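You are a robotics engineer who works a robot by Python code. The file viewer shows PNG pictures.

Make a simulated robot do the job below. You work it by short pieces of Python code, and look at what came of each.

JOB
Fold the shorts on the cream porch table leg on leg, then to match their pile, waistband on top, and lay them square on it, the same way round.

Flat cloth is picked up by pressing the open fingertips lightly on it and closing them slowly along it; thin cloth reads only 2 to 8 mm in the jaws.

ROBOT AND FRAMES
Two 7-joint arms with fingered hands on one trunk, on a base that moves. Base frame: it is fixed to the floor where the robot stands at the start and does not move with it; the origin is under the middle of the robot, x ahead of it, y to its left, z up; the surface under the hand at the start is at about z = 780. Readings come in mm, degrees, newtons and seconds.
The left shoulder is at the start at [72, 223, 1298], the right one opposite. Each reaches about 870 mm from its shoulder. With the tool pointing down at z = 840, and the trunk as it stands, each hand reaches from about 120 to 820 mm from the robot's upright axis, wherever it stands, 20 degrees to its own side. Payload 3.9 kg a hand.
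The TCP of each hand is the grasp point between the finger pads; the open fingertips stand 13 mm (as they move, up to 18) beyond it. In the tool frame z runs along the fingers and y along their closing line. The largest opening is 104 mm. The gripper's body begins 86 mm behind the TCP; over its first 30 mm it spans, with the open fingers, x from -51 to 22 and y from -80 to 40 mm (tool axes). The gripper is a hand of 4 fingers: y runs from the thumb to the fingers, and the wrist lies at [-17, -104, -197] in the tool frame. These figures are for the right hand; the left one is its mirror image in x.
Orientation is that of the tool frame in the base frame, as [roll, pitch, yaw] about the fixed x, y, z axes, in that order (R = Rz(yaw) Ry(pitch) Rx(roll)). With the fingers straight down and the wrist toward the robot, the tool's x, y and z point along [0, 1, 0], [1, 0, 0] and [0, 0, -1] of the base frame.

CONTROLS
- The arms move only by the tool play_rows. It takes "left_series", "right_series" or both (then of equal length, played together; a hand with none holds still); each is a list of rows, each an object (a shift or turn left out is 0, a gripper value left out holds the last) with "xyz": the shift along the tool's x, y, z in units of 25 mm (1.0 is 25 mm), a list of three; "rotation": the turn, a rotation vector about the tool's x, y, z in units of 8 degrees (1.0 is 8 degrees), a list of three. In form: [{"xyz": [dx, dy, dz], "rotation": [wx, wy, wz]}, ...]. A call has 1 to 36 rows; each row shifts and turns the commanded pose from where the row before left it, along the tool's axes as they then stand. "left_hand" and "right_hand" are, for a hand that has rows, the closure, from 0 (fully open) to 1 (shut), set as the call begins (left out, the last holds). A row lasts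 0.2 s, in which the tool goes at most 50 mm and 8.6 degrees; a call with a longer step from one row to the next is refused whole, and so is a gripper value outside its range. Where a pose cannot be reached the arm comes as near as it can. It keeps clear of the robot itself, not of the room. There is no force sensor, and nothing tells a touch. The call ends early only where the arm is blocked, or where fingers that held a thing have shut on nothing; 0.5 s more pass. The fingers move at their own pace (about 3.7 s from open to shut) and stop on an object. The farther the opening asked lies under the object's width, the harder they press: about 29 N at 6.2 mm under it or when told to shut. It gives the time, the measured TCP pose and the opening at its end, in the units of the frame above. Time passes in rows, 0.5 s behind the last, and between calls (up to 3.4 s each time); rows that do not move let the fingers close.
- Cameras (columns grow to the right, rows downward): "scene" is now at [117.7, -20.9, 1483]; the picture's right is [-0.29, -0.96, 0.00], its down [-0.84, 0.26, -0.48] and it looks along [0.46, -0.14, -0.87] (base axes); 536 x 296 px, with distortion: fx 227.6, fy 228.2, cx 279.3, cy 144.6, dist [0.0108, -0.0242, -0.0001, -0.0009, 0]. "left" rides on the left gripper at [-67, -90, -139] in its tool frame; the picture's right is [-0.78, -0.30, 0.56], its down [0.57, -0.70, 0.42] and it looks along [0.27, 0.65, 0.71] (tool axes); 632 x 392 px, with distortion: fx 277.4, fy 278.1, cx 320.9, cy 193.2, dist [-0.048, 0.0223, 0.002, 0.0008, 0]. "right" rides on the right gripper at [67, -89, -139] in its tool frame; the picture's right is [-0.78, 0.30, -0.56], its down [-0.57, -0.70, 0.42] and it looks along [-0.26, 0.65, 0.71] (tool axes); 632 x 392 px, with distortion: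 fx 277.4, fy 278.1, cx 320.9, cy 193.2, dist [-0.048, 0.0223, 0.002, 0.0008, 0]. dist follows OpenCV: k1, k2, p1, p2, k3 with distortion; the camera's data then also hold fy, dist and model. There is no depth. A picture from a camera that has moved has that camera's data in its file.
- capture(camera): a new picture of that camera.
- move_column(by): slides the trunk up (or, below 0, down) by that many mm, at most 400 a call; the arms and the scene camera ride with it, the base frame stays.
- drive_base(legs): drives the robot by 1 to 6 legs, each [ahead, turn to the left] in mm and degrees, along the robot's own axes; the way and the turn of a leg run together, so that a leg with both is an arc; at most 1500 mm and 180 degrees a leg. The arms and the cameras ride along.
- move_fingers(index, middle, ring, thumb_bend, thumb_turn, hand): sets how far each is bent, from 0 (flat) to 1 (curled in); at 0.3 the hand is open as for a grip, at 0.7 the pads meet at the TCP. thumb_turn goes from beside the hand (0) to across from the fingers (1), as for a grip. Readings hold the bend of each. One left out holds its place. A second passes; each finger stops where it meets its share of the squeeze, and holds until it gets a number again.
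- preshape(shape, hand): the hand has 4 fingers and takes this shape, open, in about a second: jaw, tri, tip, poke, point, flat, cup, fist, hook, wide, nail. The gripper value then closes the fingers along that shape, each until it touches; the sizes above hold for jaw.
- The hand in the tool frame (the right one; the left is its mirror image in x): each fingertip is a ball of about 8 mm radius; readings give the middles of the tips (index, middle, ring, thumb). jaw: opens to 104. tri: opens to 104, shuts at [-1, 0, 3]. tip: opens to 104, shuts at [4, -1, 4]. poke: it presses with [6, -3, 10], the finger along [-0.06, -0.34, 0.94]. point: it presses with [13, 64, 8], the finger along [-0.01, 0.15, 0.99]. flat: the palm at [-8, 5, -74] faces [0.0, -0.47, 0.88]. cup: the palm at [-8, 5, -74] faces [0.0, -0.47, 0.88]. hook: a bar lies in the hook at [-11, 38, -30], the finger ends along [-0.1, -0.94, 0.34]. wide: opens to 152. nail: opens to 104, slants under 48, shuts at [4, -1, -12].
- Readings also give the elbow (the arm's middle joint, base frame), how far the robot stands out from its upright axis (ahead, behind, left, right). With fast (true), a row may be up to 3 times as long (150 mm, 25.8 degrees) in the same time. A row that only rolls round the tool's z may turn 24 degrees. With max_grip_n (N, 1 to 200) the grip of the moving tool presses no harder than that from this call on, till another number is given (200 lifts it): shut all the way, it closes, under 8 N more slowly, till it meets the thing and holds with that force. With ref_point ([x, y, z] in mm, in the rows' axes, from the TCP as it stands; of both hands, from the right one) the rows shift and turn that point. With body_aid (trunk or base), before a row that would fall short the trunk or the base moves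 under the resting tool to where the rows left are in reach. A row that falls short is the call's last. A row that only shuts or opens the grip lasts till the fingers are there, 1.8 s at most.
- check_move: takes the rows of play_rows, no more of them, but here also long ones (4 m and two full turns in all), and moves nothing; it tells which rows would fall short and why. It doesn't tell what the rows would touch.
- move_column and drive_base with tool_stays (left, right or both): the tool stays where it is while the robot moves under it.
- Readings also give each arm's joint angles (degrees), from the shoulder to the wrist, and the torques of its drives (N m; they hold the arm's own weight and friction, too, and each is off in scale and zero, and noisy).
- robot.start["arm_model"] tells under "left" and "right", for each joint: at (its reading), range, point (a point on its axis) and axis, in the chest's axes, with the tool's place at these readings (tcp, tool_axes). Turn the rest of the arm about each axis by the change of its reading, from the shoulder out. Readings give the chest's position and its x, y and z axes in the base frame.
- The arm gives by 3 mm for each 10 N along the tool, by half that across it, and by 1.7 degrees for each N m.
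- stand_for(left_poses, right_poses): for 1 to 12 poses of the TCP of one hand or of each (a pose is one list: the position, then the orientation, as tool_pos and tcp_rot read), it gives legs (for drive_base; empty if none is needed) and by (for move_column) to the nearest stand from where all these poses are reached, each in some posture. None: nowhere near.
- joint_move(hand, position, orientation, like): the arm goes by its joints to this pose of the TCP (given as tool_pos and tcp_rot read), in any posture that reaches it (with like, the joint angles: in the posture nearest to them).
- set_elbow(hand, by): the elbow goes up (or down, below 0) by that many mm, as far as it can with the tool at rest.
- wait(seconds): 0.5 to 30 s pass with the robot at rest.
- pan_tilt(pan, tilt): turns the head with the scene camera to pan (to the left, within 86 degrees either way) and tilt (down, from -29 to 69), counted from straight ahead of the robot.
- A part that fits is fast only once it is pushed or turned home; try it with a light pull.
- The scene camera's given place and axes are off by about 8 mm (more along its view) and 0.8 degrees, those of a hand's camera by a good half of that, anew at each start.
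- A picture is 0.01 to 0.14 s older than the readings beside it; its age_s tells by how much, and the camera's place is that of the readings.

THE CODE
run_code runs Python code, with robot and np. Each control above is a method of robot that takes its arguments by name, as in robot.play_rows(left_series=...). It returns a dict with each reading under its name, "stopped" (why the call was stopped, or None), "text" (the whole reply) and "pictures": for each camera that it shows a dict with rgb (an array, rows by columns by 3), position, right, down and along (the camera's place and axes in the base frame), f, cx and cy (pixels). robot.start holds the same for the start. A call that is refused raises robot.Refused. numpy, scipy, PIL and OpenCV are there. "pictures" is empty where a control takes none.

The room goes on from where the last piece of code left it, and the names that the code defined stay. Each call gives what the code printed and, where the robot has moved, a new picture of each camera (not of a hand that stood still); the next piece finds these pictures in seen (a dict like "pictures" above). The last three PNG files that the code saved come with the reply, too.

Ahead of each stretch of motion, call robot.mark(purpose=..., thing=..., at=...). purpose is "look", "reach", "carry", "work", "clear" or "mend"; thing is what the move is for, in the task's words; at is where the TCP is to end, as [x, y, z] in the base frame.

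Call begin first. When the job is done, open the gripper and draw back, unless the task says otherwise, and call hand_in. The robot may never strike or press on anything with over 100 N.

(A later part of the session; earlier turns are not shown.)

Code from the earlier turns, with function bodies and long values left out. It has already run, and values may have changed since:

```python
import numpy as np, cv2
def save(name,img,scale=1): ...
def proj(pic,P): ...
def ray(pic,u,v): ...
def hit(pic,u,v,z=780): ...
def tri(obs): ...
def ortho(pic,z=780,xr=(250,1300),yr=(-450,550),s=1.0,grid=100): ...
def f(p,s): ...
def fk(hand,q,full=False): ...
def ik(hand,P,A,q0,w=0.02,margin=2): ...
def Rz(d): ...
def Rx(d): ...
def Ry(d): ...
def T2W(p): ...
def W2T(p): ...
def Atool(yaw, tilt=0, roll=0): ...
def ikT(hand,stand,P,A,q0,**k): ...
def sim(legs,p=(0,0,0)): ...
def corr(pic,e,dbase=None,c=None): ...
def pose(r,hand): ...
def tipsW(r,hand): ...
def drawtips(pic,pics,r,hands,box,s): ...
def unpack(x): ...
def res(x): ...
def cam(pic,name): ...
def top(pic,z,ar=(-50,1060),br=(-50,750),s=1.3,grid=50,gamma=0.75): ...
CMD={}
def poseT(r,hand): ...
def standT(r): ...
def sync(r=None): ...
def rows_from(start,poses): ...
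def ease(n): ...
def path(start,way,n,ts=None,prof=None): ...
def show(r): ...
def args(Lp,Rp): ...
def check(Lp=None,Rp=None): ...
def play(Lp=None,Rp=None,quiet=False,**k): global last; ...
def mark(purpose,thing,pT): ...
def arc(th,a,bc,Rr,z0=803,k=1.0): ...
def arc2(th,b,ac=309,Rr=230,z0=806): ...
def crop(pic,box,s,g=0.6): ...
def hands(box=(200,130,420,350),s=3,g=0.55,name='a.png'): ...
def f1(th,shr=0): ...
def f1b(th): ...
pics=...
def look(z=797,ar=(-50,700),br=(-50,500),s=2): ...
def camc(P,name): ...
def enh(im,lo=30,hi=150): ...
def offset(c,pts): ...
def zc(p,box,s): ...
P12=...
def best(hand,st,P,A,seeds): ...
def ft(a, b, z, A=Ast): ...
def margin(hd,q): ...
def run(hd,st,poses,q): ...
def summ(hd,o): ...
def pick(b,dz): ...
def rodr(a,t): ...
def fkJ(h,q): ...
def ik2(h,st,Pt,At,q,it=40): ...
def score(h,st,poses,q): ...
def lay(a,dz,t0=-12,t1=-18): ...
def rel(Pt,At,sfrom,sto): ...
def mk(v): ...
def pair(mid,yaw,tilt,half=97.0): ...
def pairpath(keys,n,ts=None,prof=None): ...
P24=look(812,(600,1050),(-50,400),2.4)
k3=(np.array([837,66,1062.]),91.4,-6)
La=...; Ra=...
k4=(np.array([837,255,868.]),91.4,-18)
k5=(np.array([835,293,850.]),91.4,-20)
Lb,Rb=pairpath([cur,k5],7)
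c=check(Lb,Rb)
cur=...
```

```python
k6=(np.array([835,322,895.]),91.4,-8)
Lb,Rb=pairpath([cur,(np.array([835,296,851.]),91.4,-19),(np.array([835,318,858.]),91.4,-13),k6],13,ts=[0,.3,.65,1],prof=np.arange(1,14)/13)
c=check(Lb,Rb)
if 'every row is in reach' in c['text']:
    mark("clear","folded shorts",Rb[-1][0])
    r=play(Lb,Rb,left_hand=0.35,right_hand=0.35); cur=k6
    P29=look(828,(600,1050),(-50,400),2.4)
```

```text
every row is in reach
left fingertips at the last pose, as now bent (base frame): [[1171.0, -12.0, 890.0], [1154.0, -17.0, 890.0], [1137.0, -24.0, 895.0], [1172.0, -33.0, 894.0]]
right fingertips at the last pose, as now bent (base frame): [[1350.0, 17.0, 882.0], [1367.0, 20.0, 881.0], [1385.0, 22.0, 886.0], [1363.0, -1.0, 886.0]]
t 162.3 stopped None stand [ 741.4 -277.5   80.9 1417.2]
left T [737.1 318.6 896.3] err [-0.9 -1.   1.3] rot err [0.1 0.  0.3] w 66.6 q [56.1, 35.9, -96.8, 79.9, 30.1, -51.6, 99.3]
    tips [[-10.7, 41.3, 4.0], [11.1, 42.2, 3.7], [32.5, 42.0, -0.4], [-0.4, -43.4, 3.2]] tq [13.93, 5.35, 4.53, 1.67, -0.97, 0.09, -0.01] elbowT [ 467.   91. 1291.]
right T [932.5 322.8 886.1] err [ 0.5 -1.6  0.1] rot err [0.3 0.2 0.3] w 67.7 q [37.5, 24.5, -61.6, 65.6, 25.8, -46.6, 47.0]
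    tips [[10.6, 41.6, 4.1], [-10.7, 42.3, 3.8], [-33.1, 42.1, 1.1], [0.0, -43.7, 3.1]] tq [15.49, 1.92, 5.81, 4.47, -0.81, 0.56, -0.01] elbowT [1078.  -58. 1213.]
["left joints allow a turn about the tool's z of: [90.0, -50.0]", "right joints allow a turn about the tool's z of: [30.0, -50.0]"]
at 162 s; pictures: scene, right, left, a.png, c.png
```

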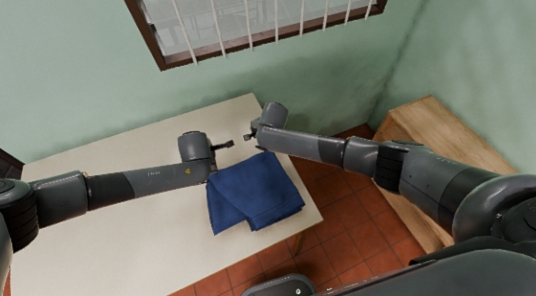

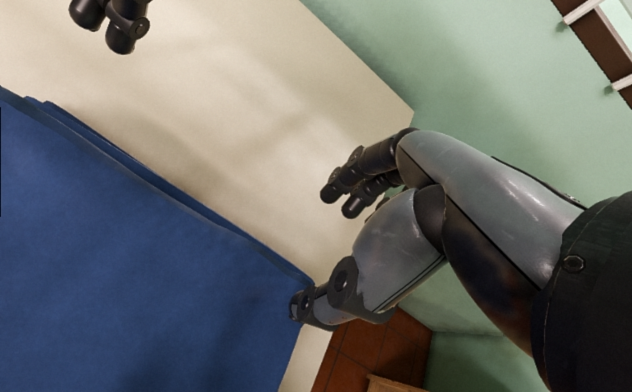

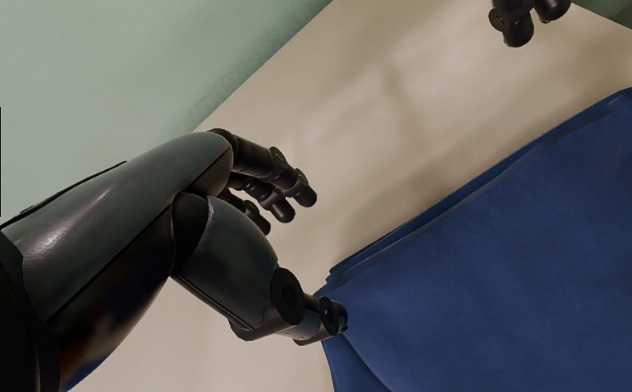

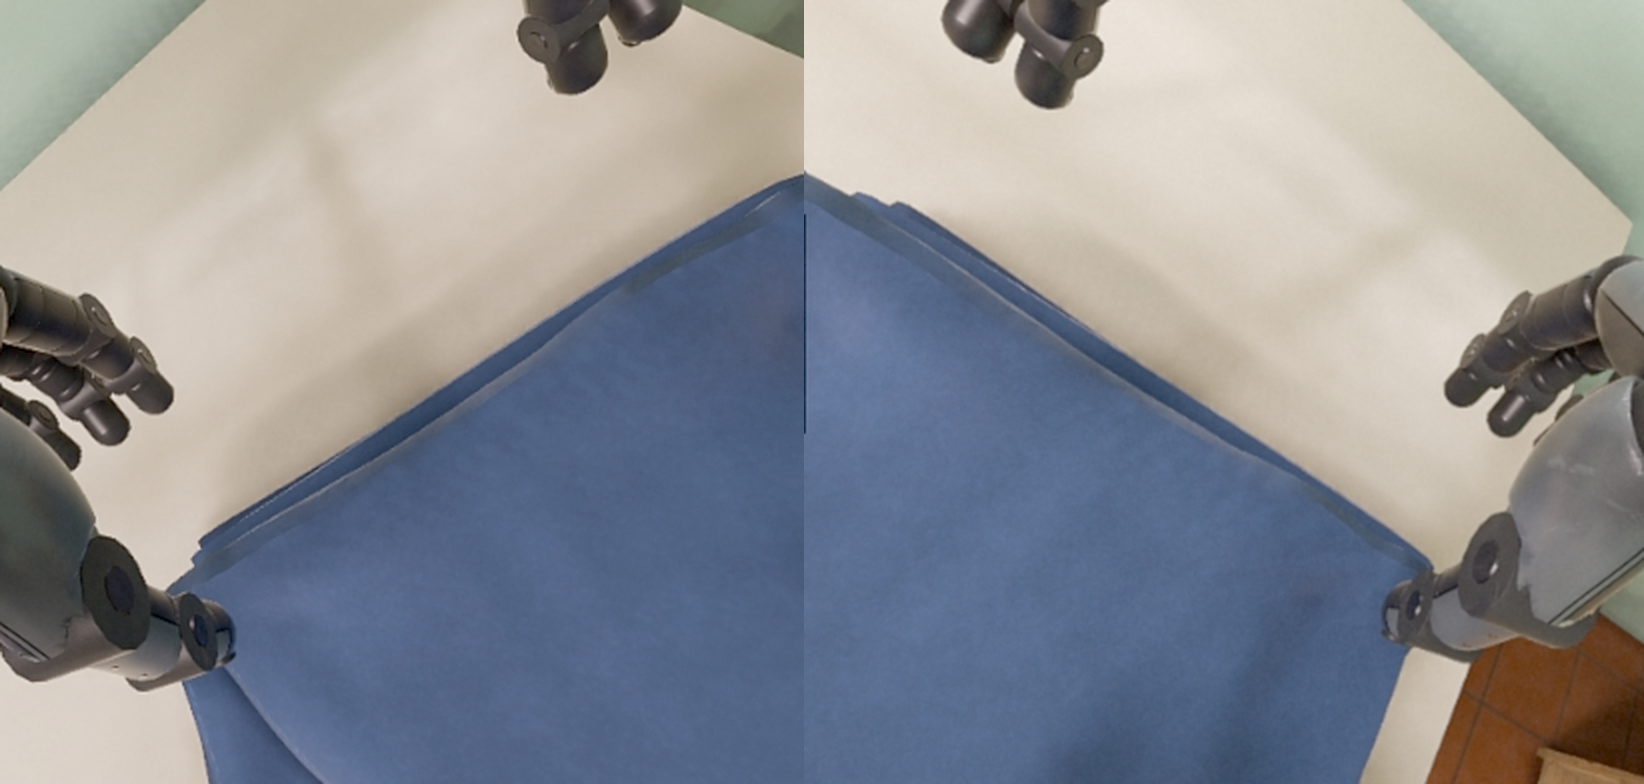

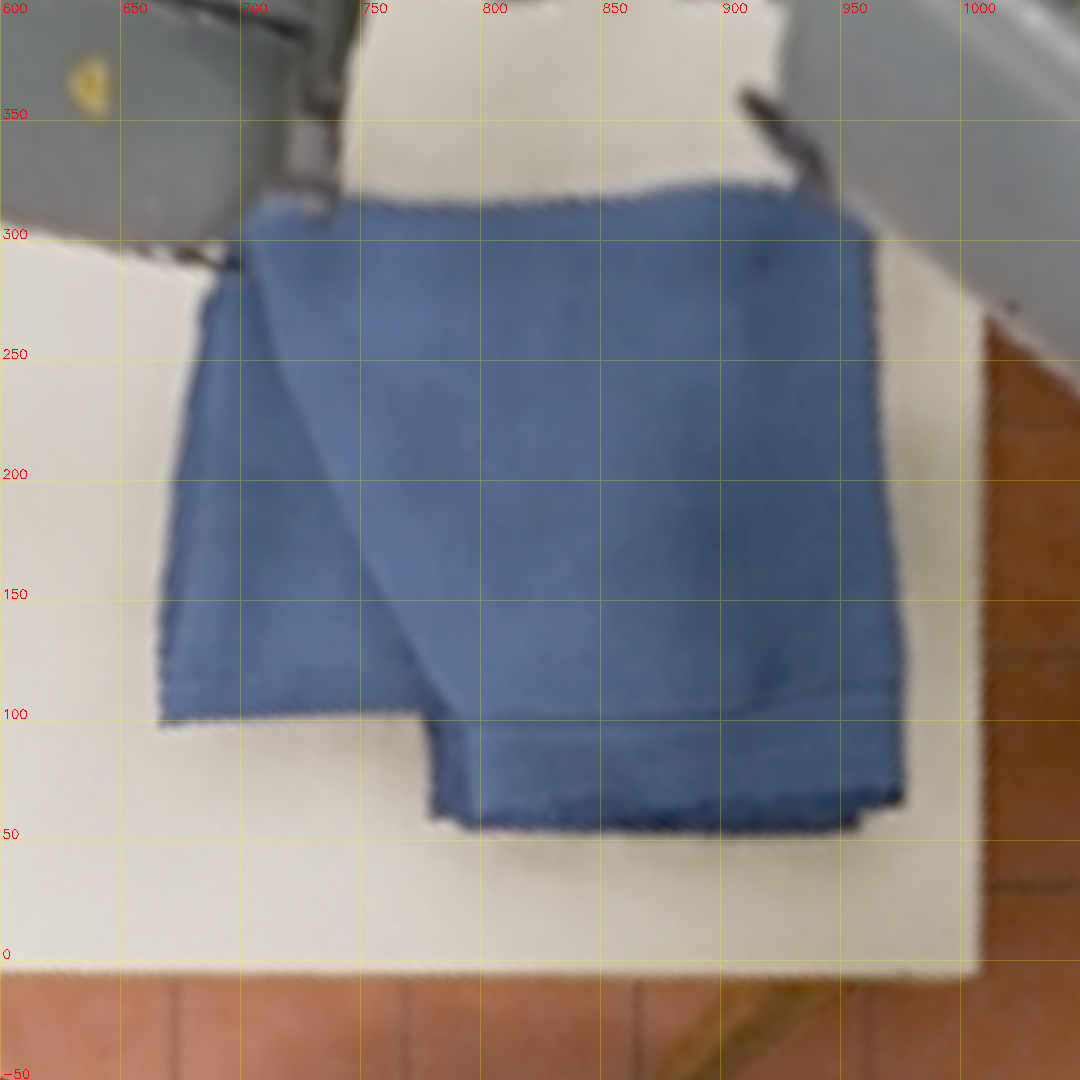

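```python
n=14
Lp=path(CMD['left'],[([700,270,945],Atool(89,0)),([620,130,950],Atool(85,15))],n)
Rp=path(CMD['right'],[([970,275,937],Atool(92,0)),([1030,130,942],Atool(95,15))],n)
c=check(Lp,Rp)
if 'every row is in reach' in c['text']:
    mark("clear","folded shorts",Rp[-1][0])
    r=play(Lp,Rp,left_hand=0.0,right_hand=0.0)
    P30=look(828,(600,1050),(-50,400),2.4)
    save('b.png',crop(P30['scene'],(185,130,335,250),8,0.55))
```

```text
every row is in reach
left fingertips at the last pose, as now bent (base frame): [[1087.0, -183.0, 958.0], [1065.0, -183.0, 958.0], [1043.0, -186.0, 962.0], [1082.0, -265.0, 937.0]]
right fingertips at the last pose, as now bent (base frame): [[1464.0, -122.0, 949.0], [1485.0, -117.0, 949.0], [1506.0, -112.0, 952.0], [1494.0, -199.0, 928.0]]
t 165.6 stopped None stand [ 741.4 -277.1   80.9 1417.5]
left T [619.1 128.4 950.5] err [-0.9 -1.6  0.5] rot err [0.  0.2 0.3] w 96.1 q [35.7, 67.1, -107.5, 121.0, -32.7, -71.5, 126.5]
    tips [[-11.7, 58.6, 2.8], [11.1, 59.1, 4.2], [35.3, 60.0, 1.2], [0.1, -59.9, 1.7]] tq [6.33, 7.94, 2.22, 6.37, -1.09, -0.3, 0.02] elbowT [ 311.  -10. 1315.]
right T [1030.5  128.9  941.7] err [ 0.5 -1.1 -0.3] rot err [ 0.2  0.1 -0.1] w 94.3 q [-14.3, 52.2, -38.9, 110.0, -23.8, -25.0, 67.7]
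    tips [[12.3, 58.4, 3.0], [-11.1, 58.9, 4.2], [-34.9, 59.8, 1.8], [0.0, -60.5, 0.9]] tq [3.66, 5.45, 5.19, 6.79, -0.74, 0.33, 0.06] elbowT [1179. -322. 1228.]
["left joints allow a turn about the tool's z of: [70.0, -90.0]", "right joints allow a turn about the tool's z of: [110.0, -320.0]"]
at 166 s; pictures: scene, right, left, a.png, c.png, b.png
```

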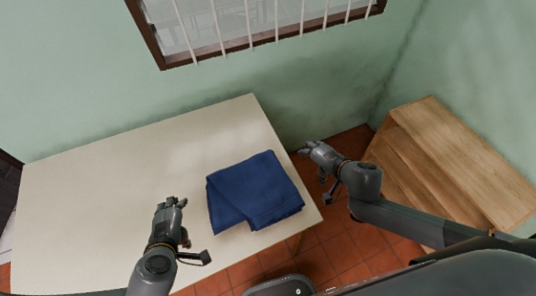

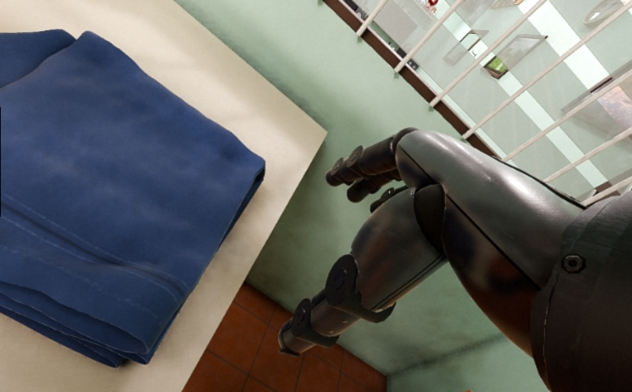

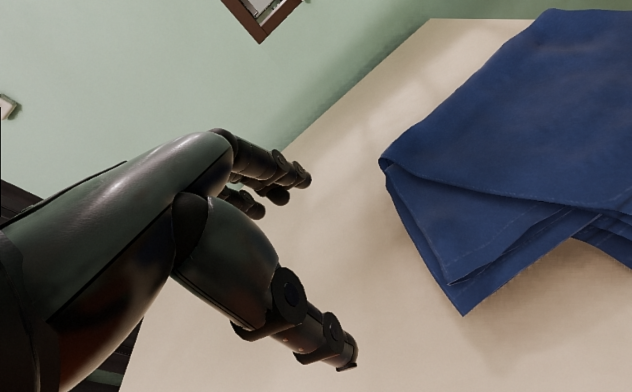

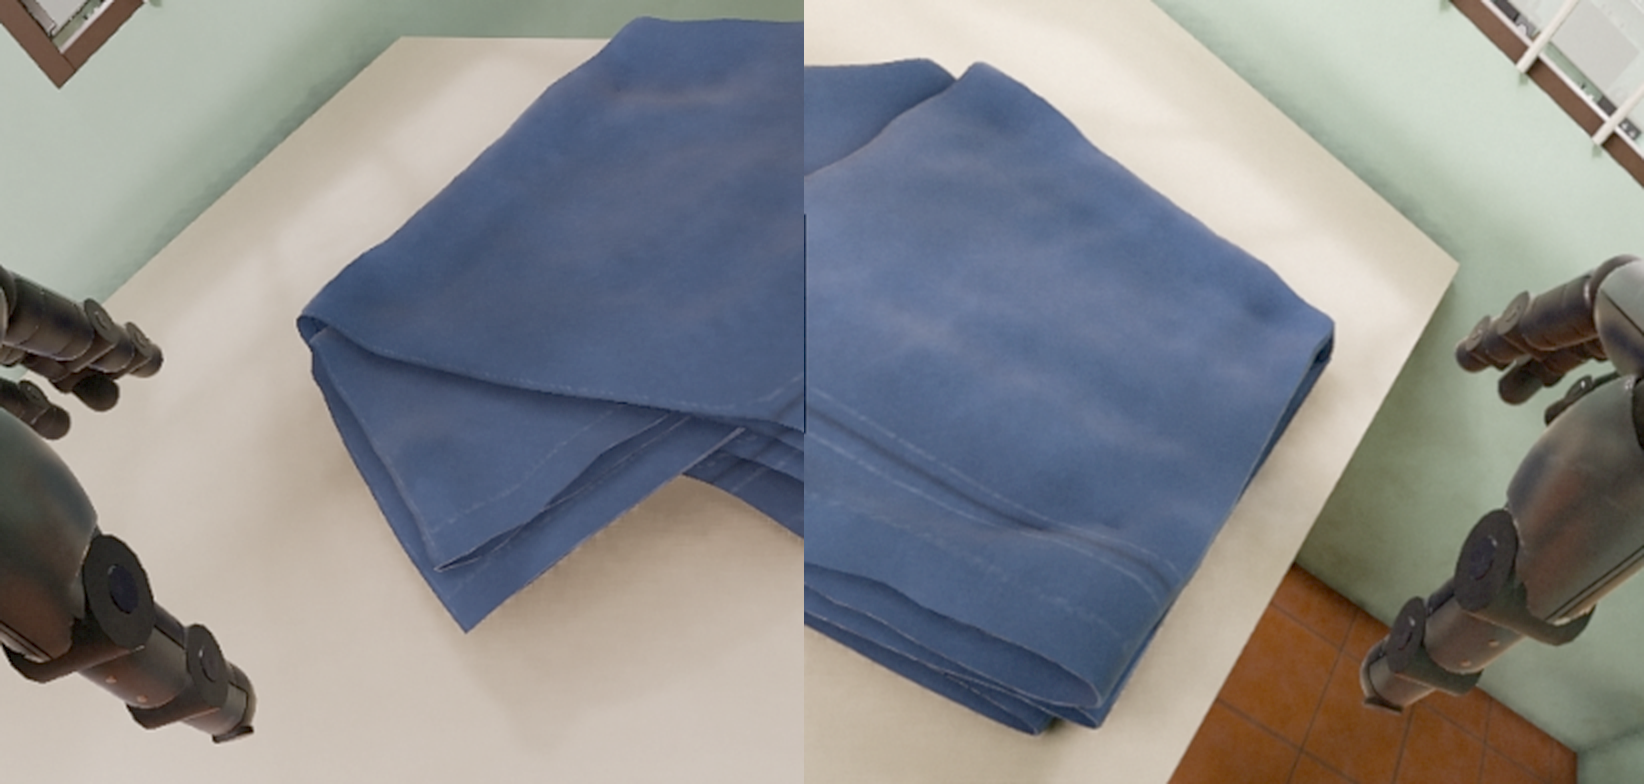

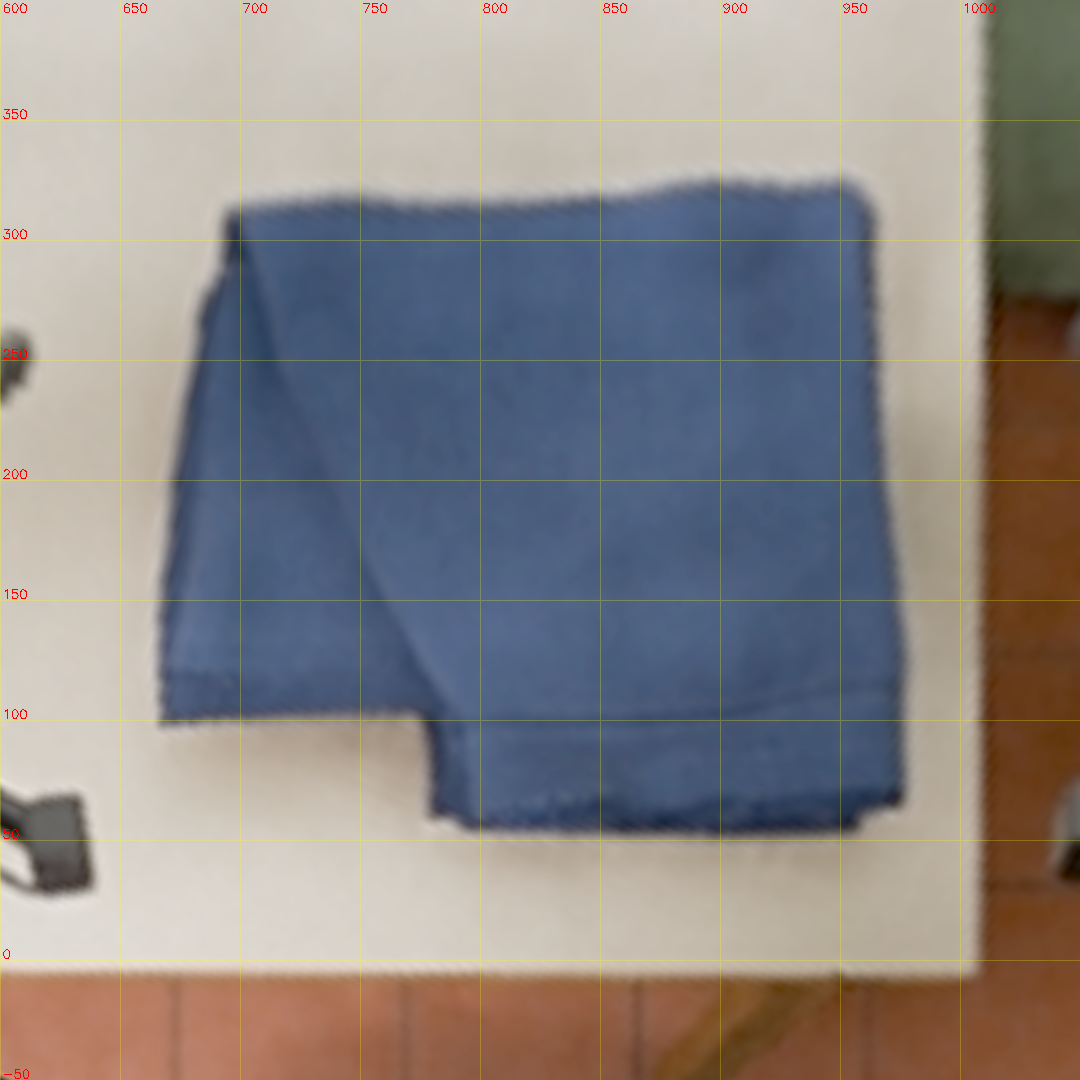

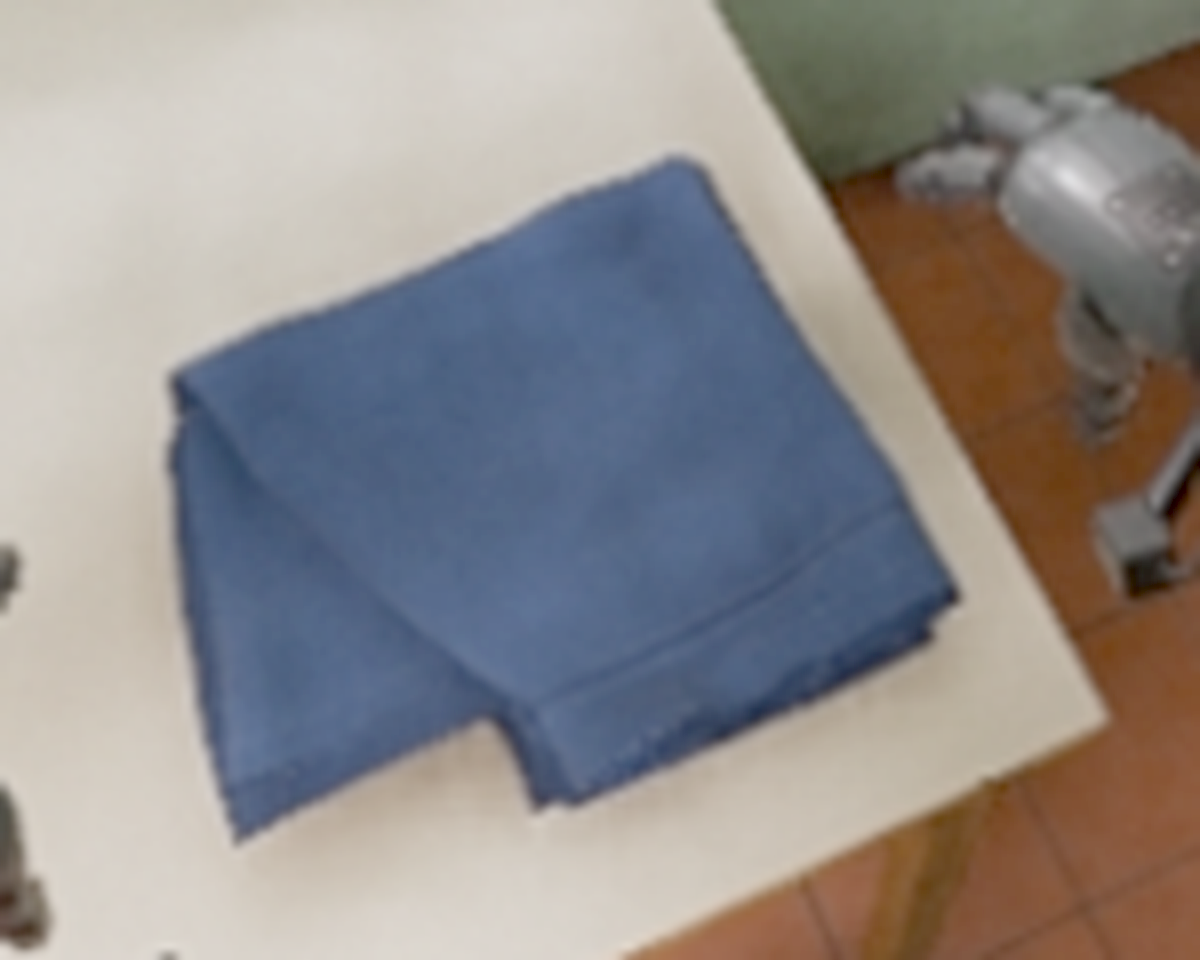

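```python
P31=pics()
save('a.png',crop(P31['right'],(0,230,230,392),6,0.5))
v=lambda P,z: top(cam(P['scene'],'scene'),z,(640,1020),(10,360),2,gamma=0.6)
save('b.png',np.hstack([v(P12,812),v(P24,812)[:, :],]))
save('c.png',np.hstack([top(cam(P24['right'],'right'),806,(860,1020),(20,180),4.5,grid=20,gamma=0.55),top(cam(P31['right'],'right'),806,(860,1020),(20,180),4.5,grid=20,gamma=0.55)]))
```

```text
at 168 s; pictures: a.png, b.png, c.png
```

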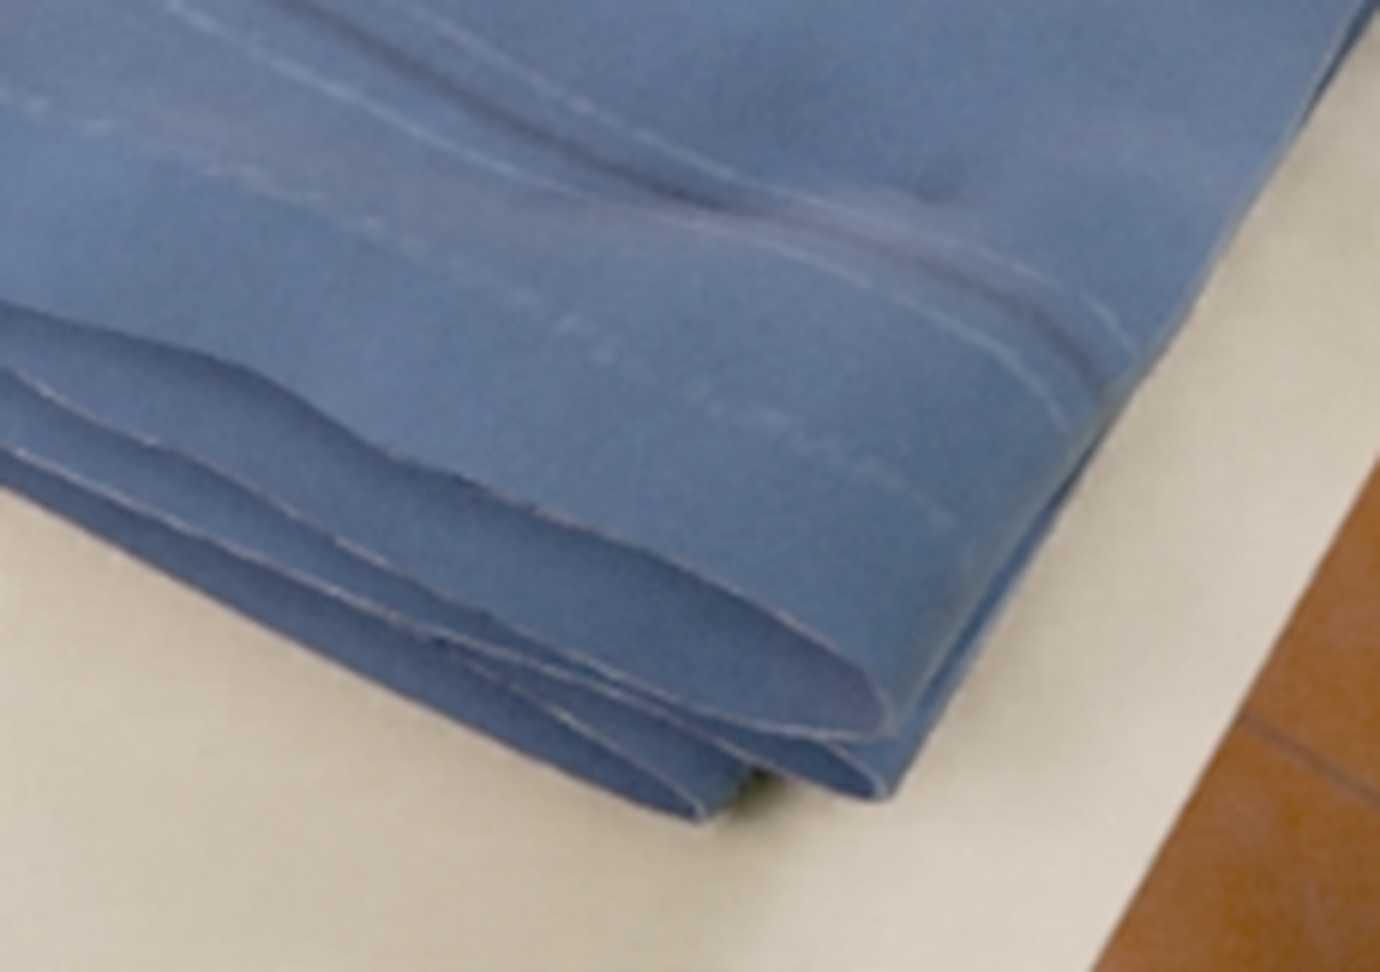

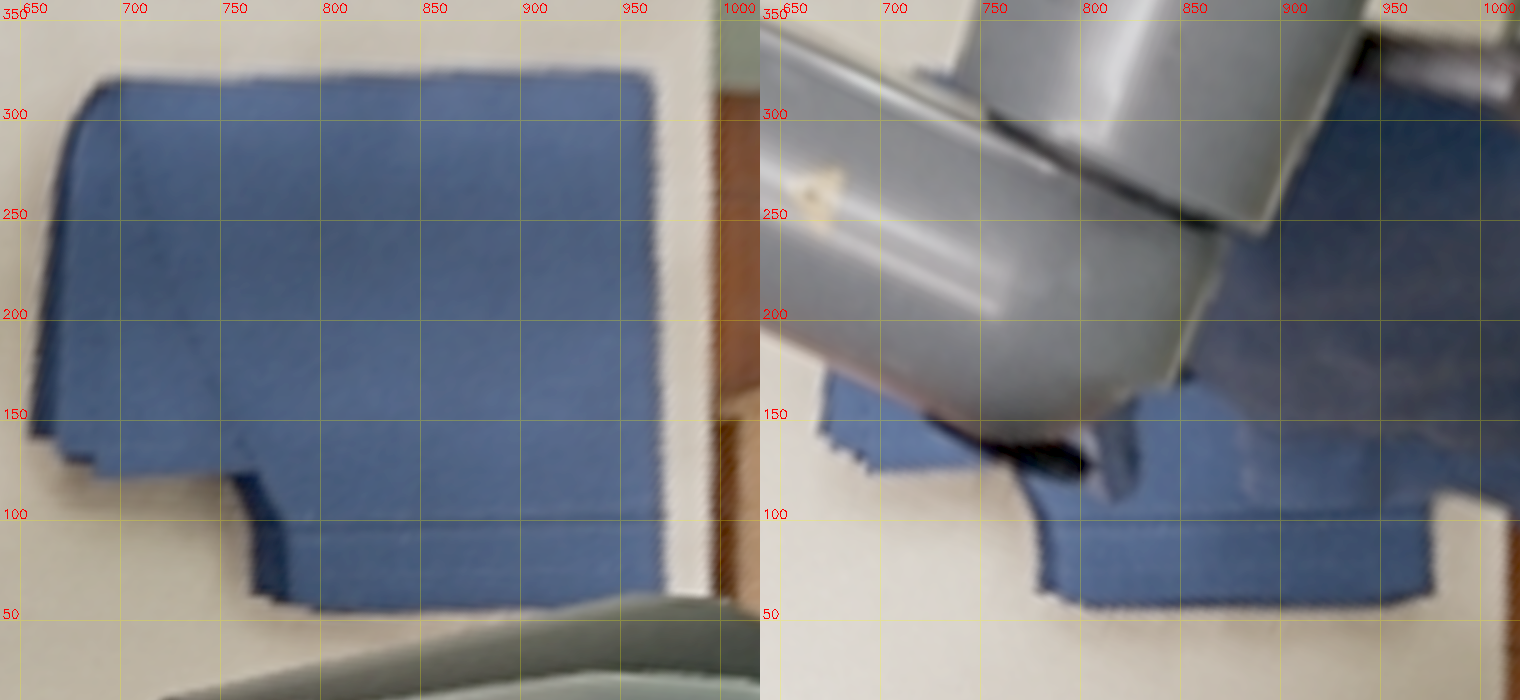

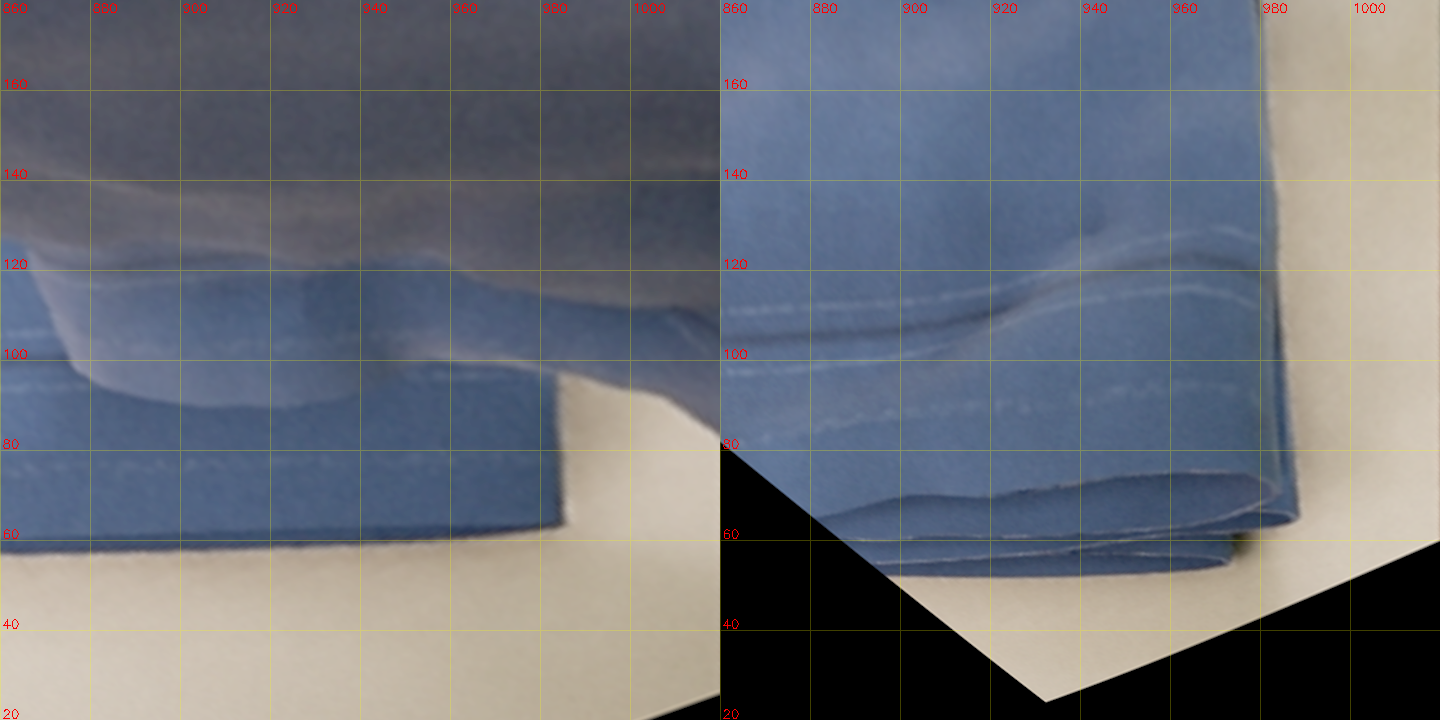

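Request:
hand_in()

```text
Handed in.
```

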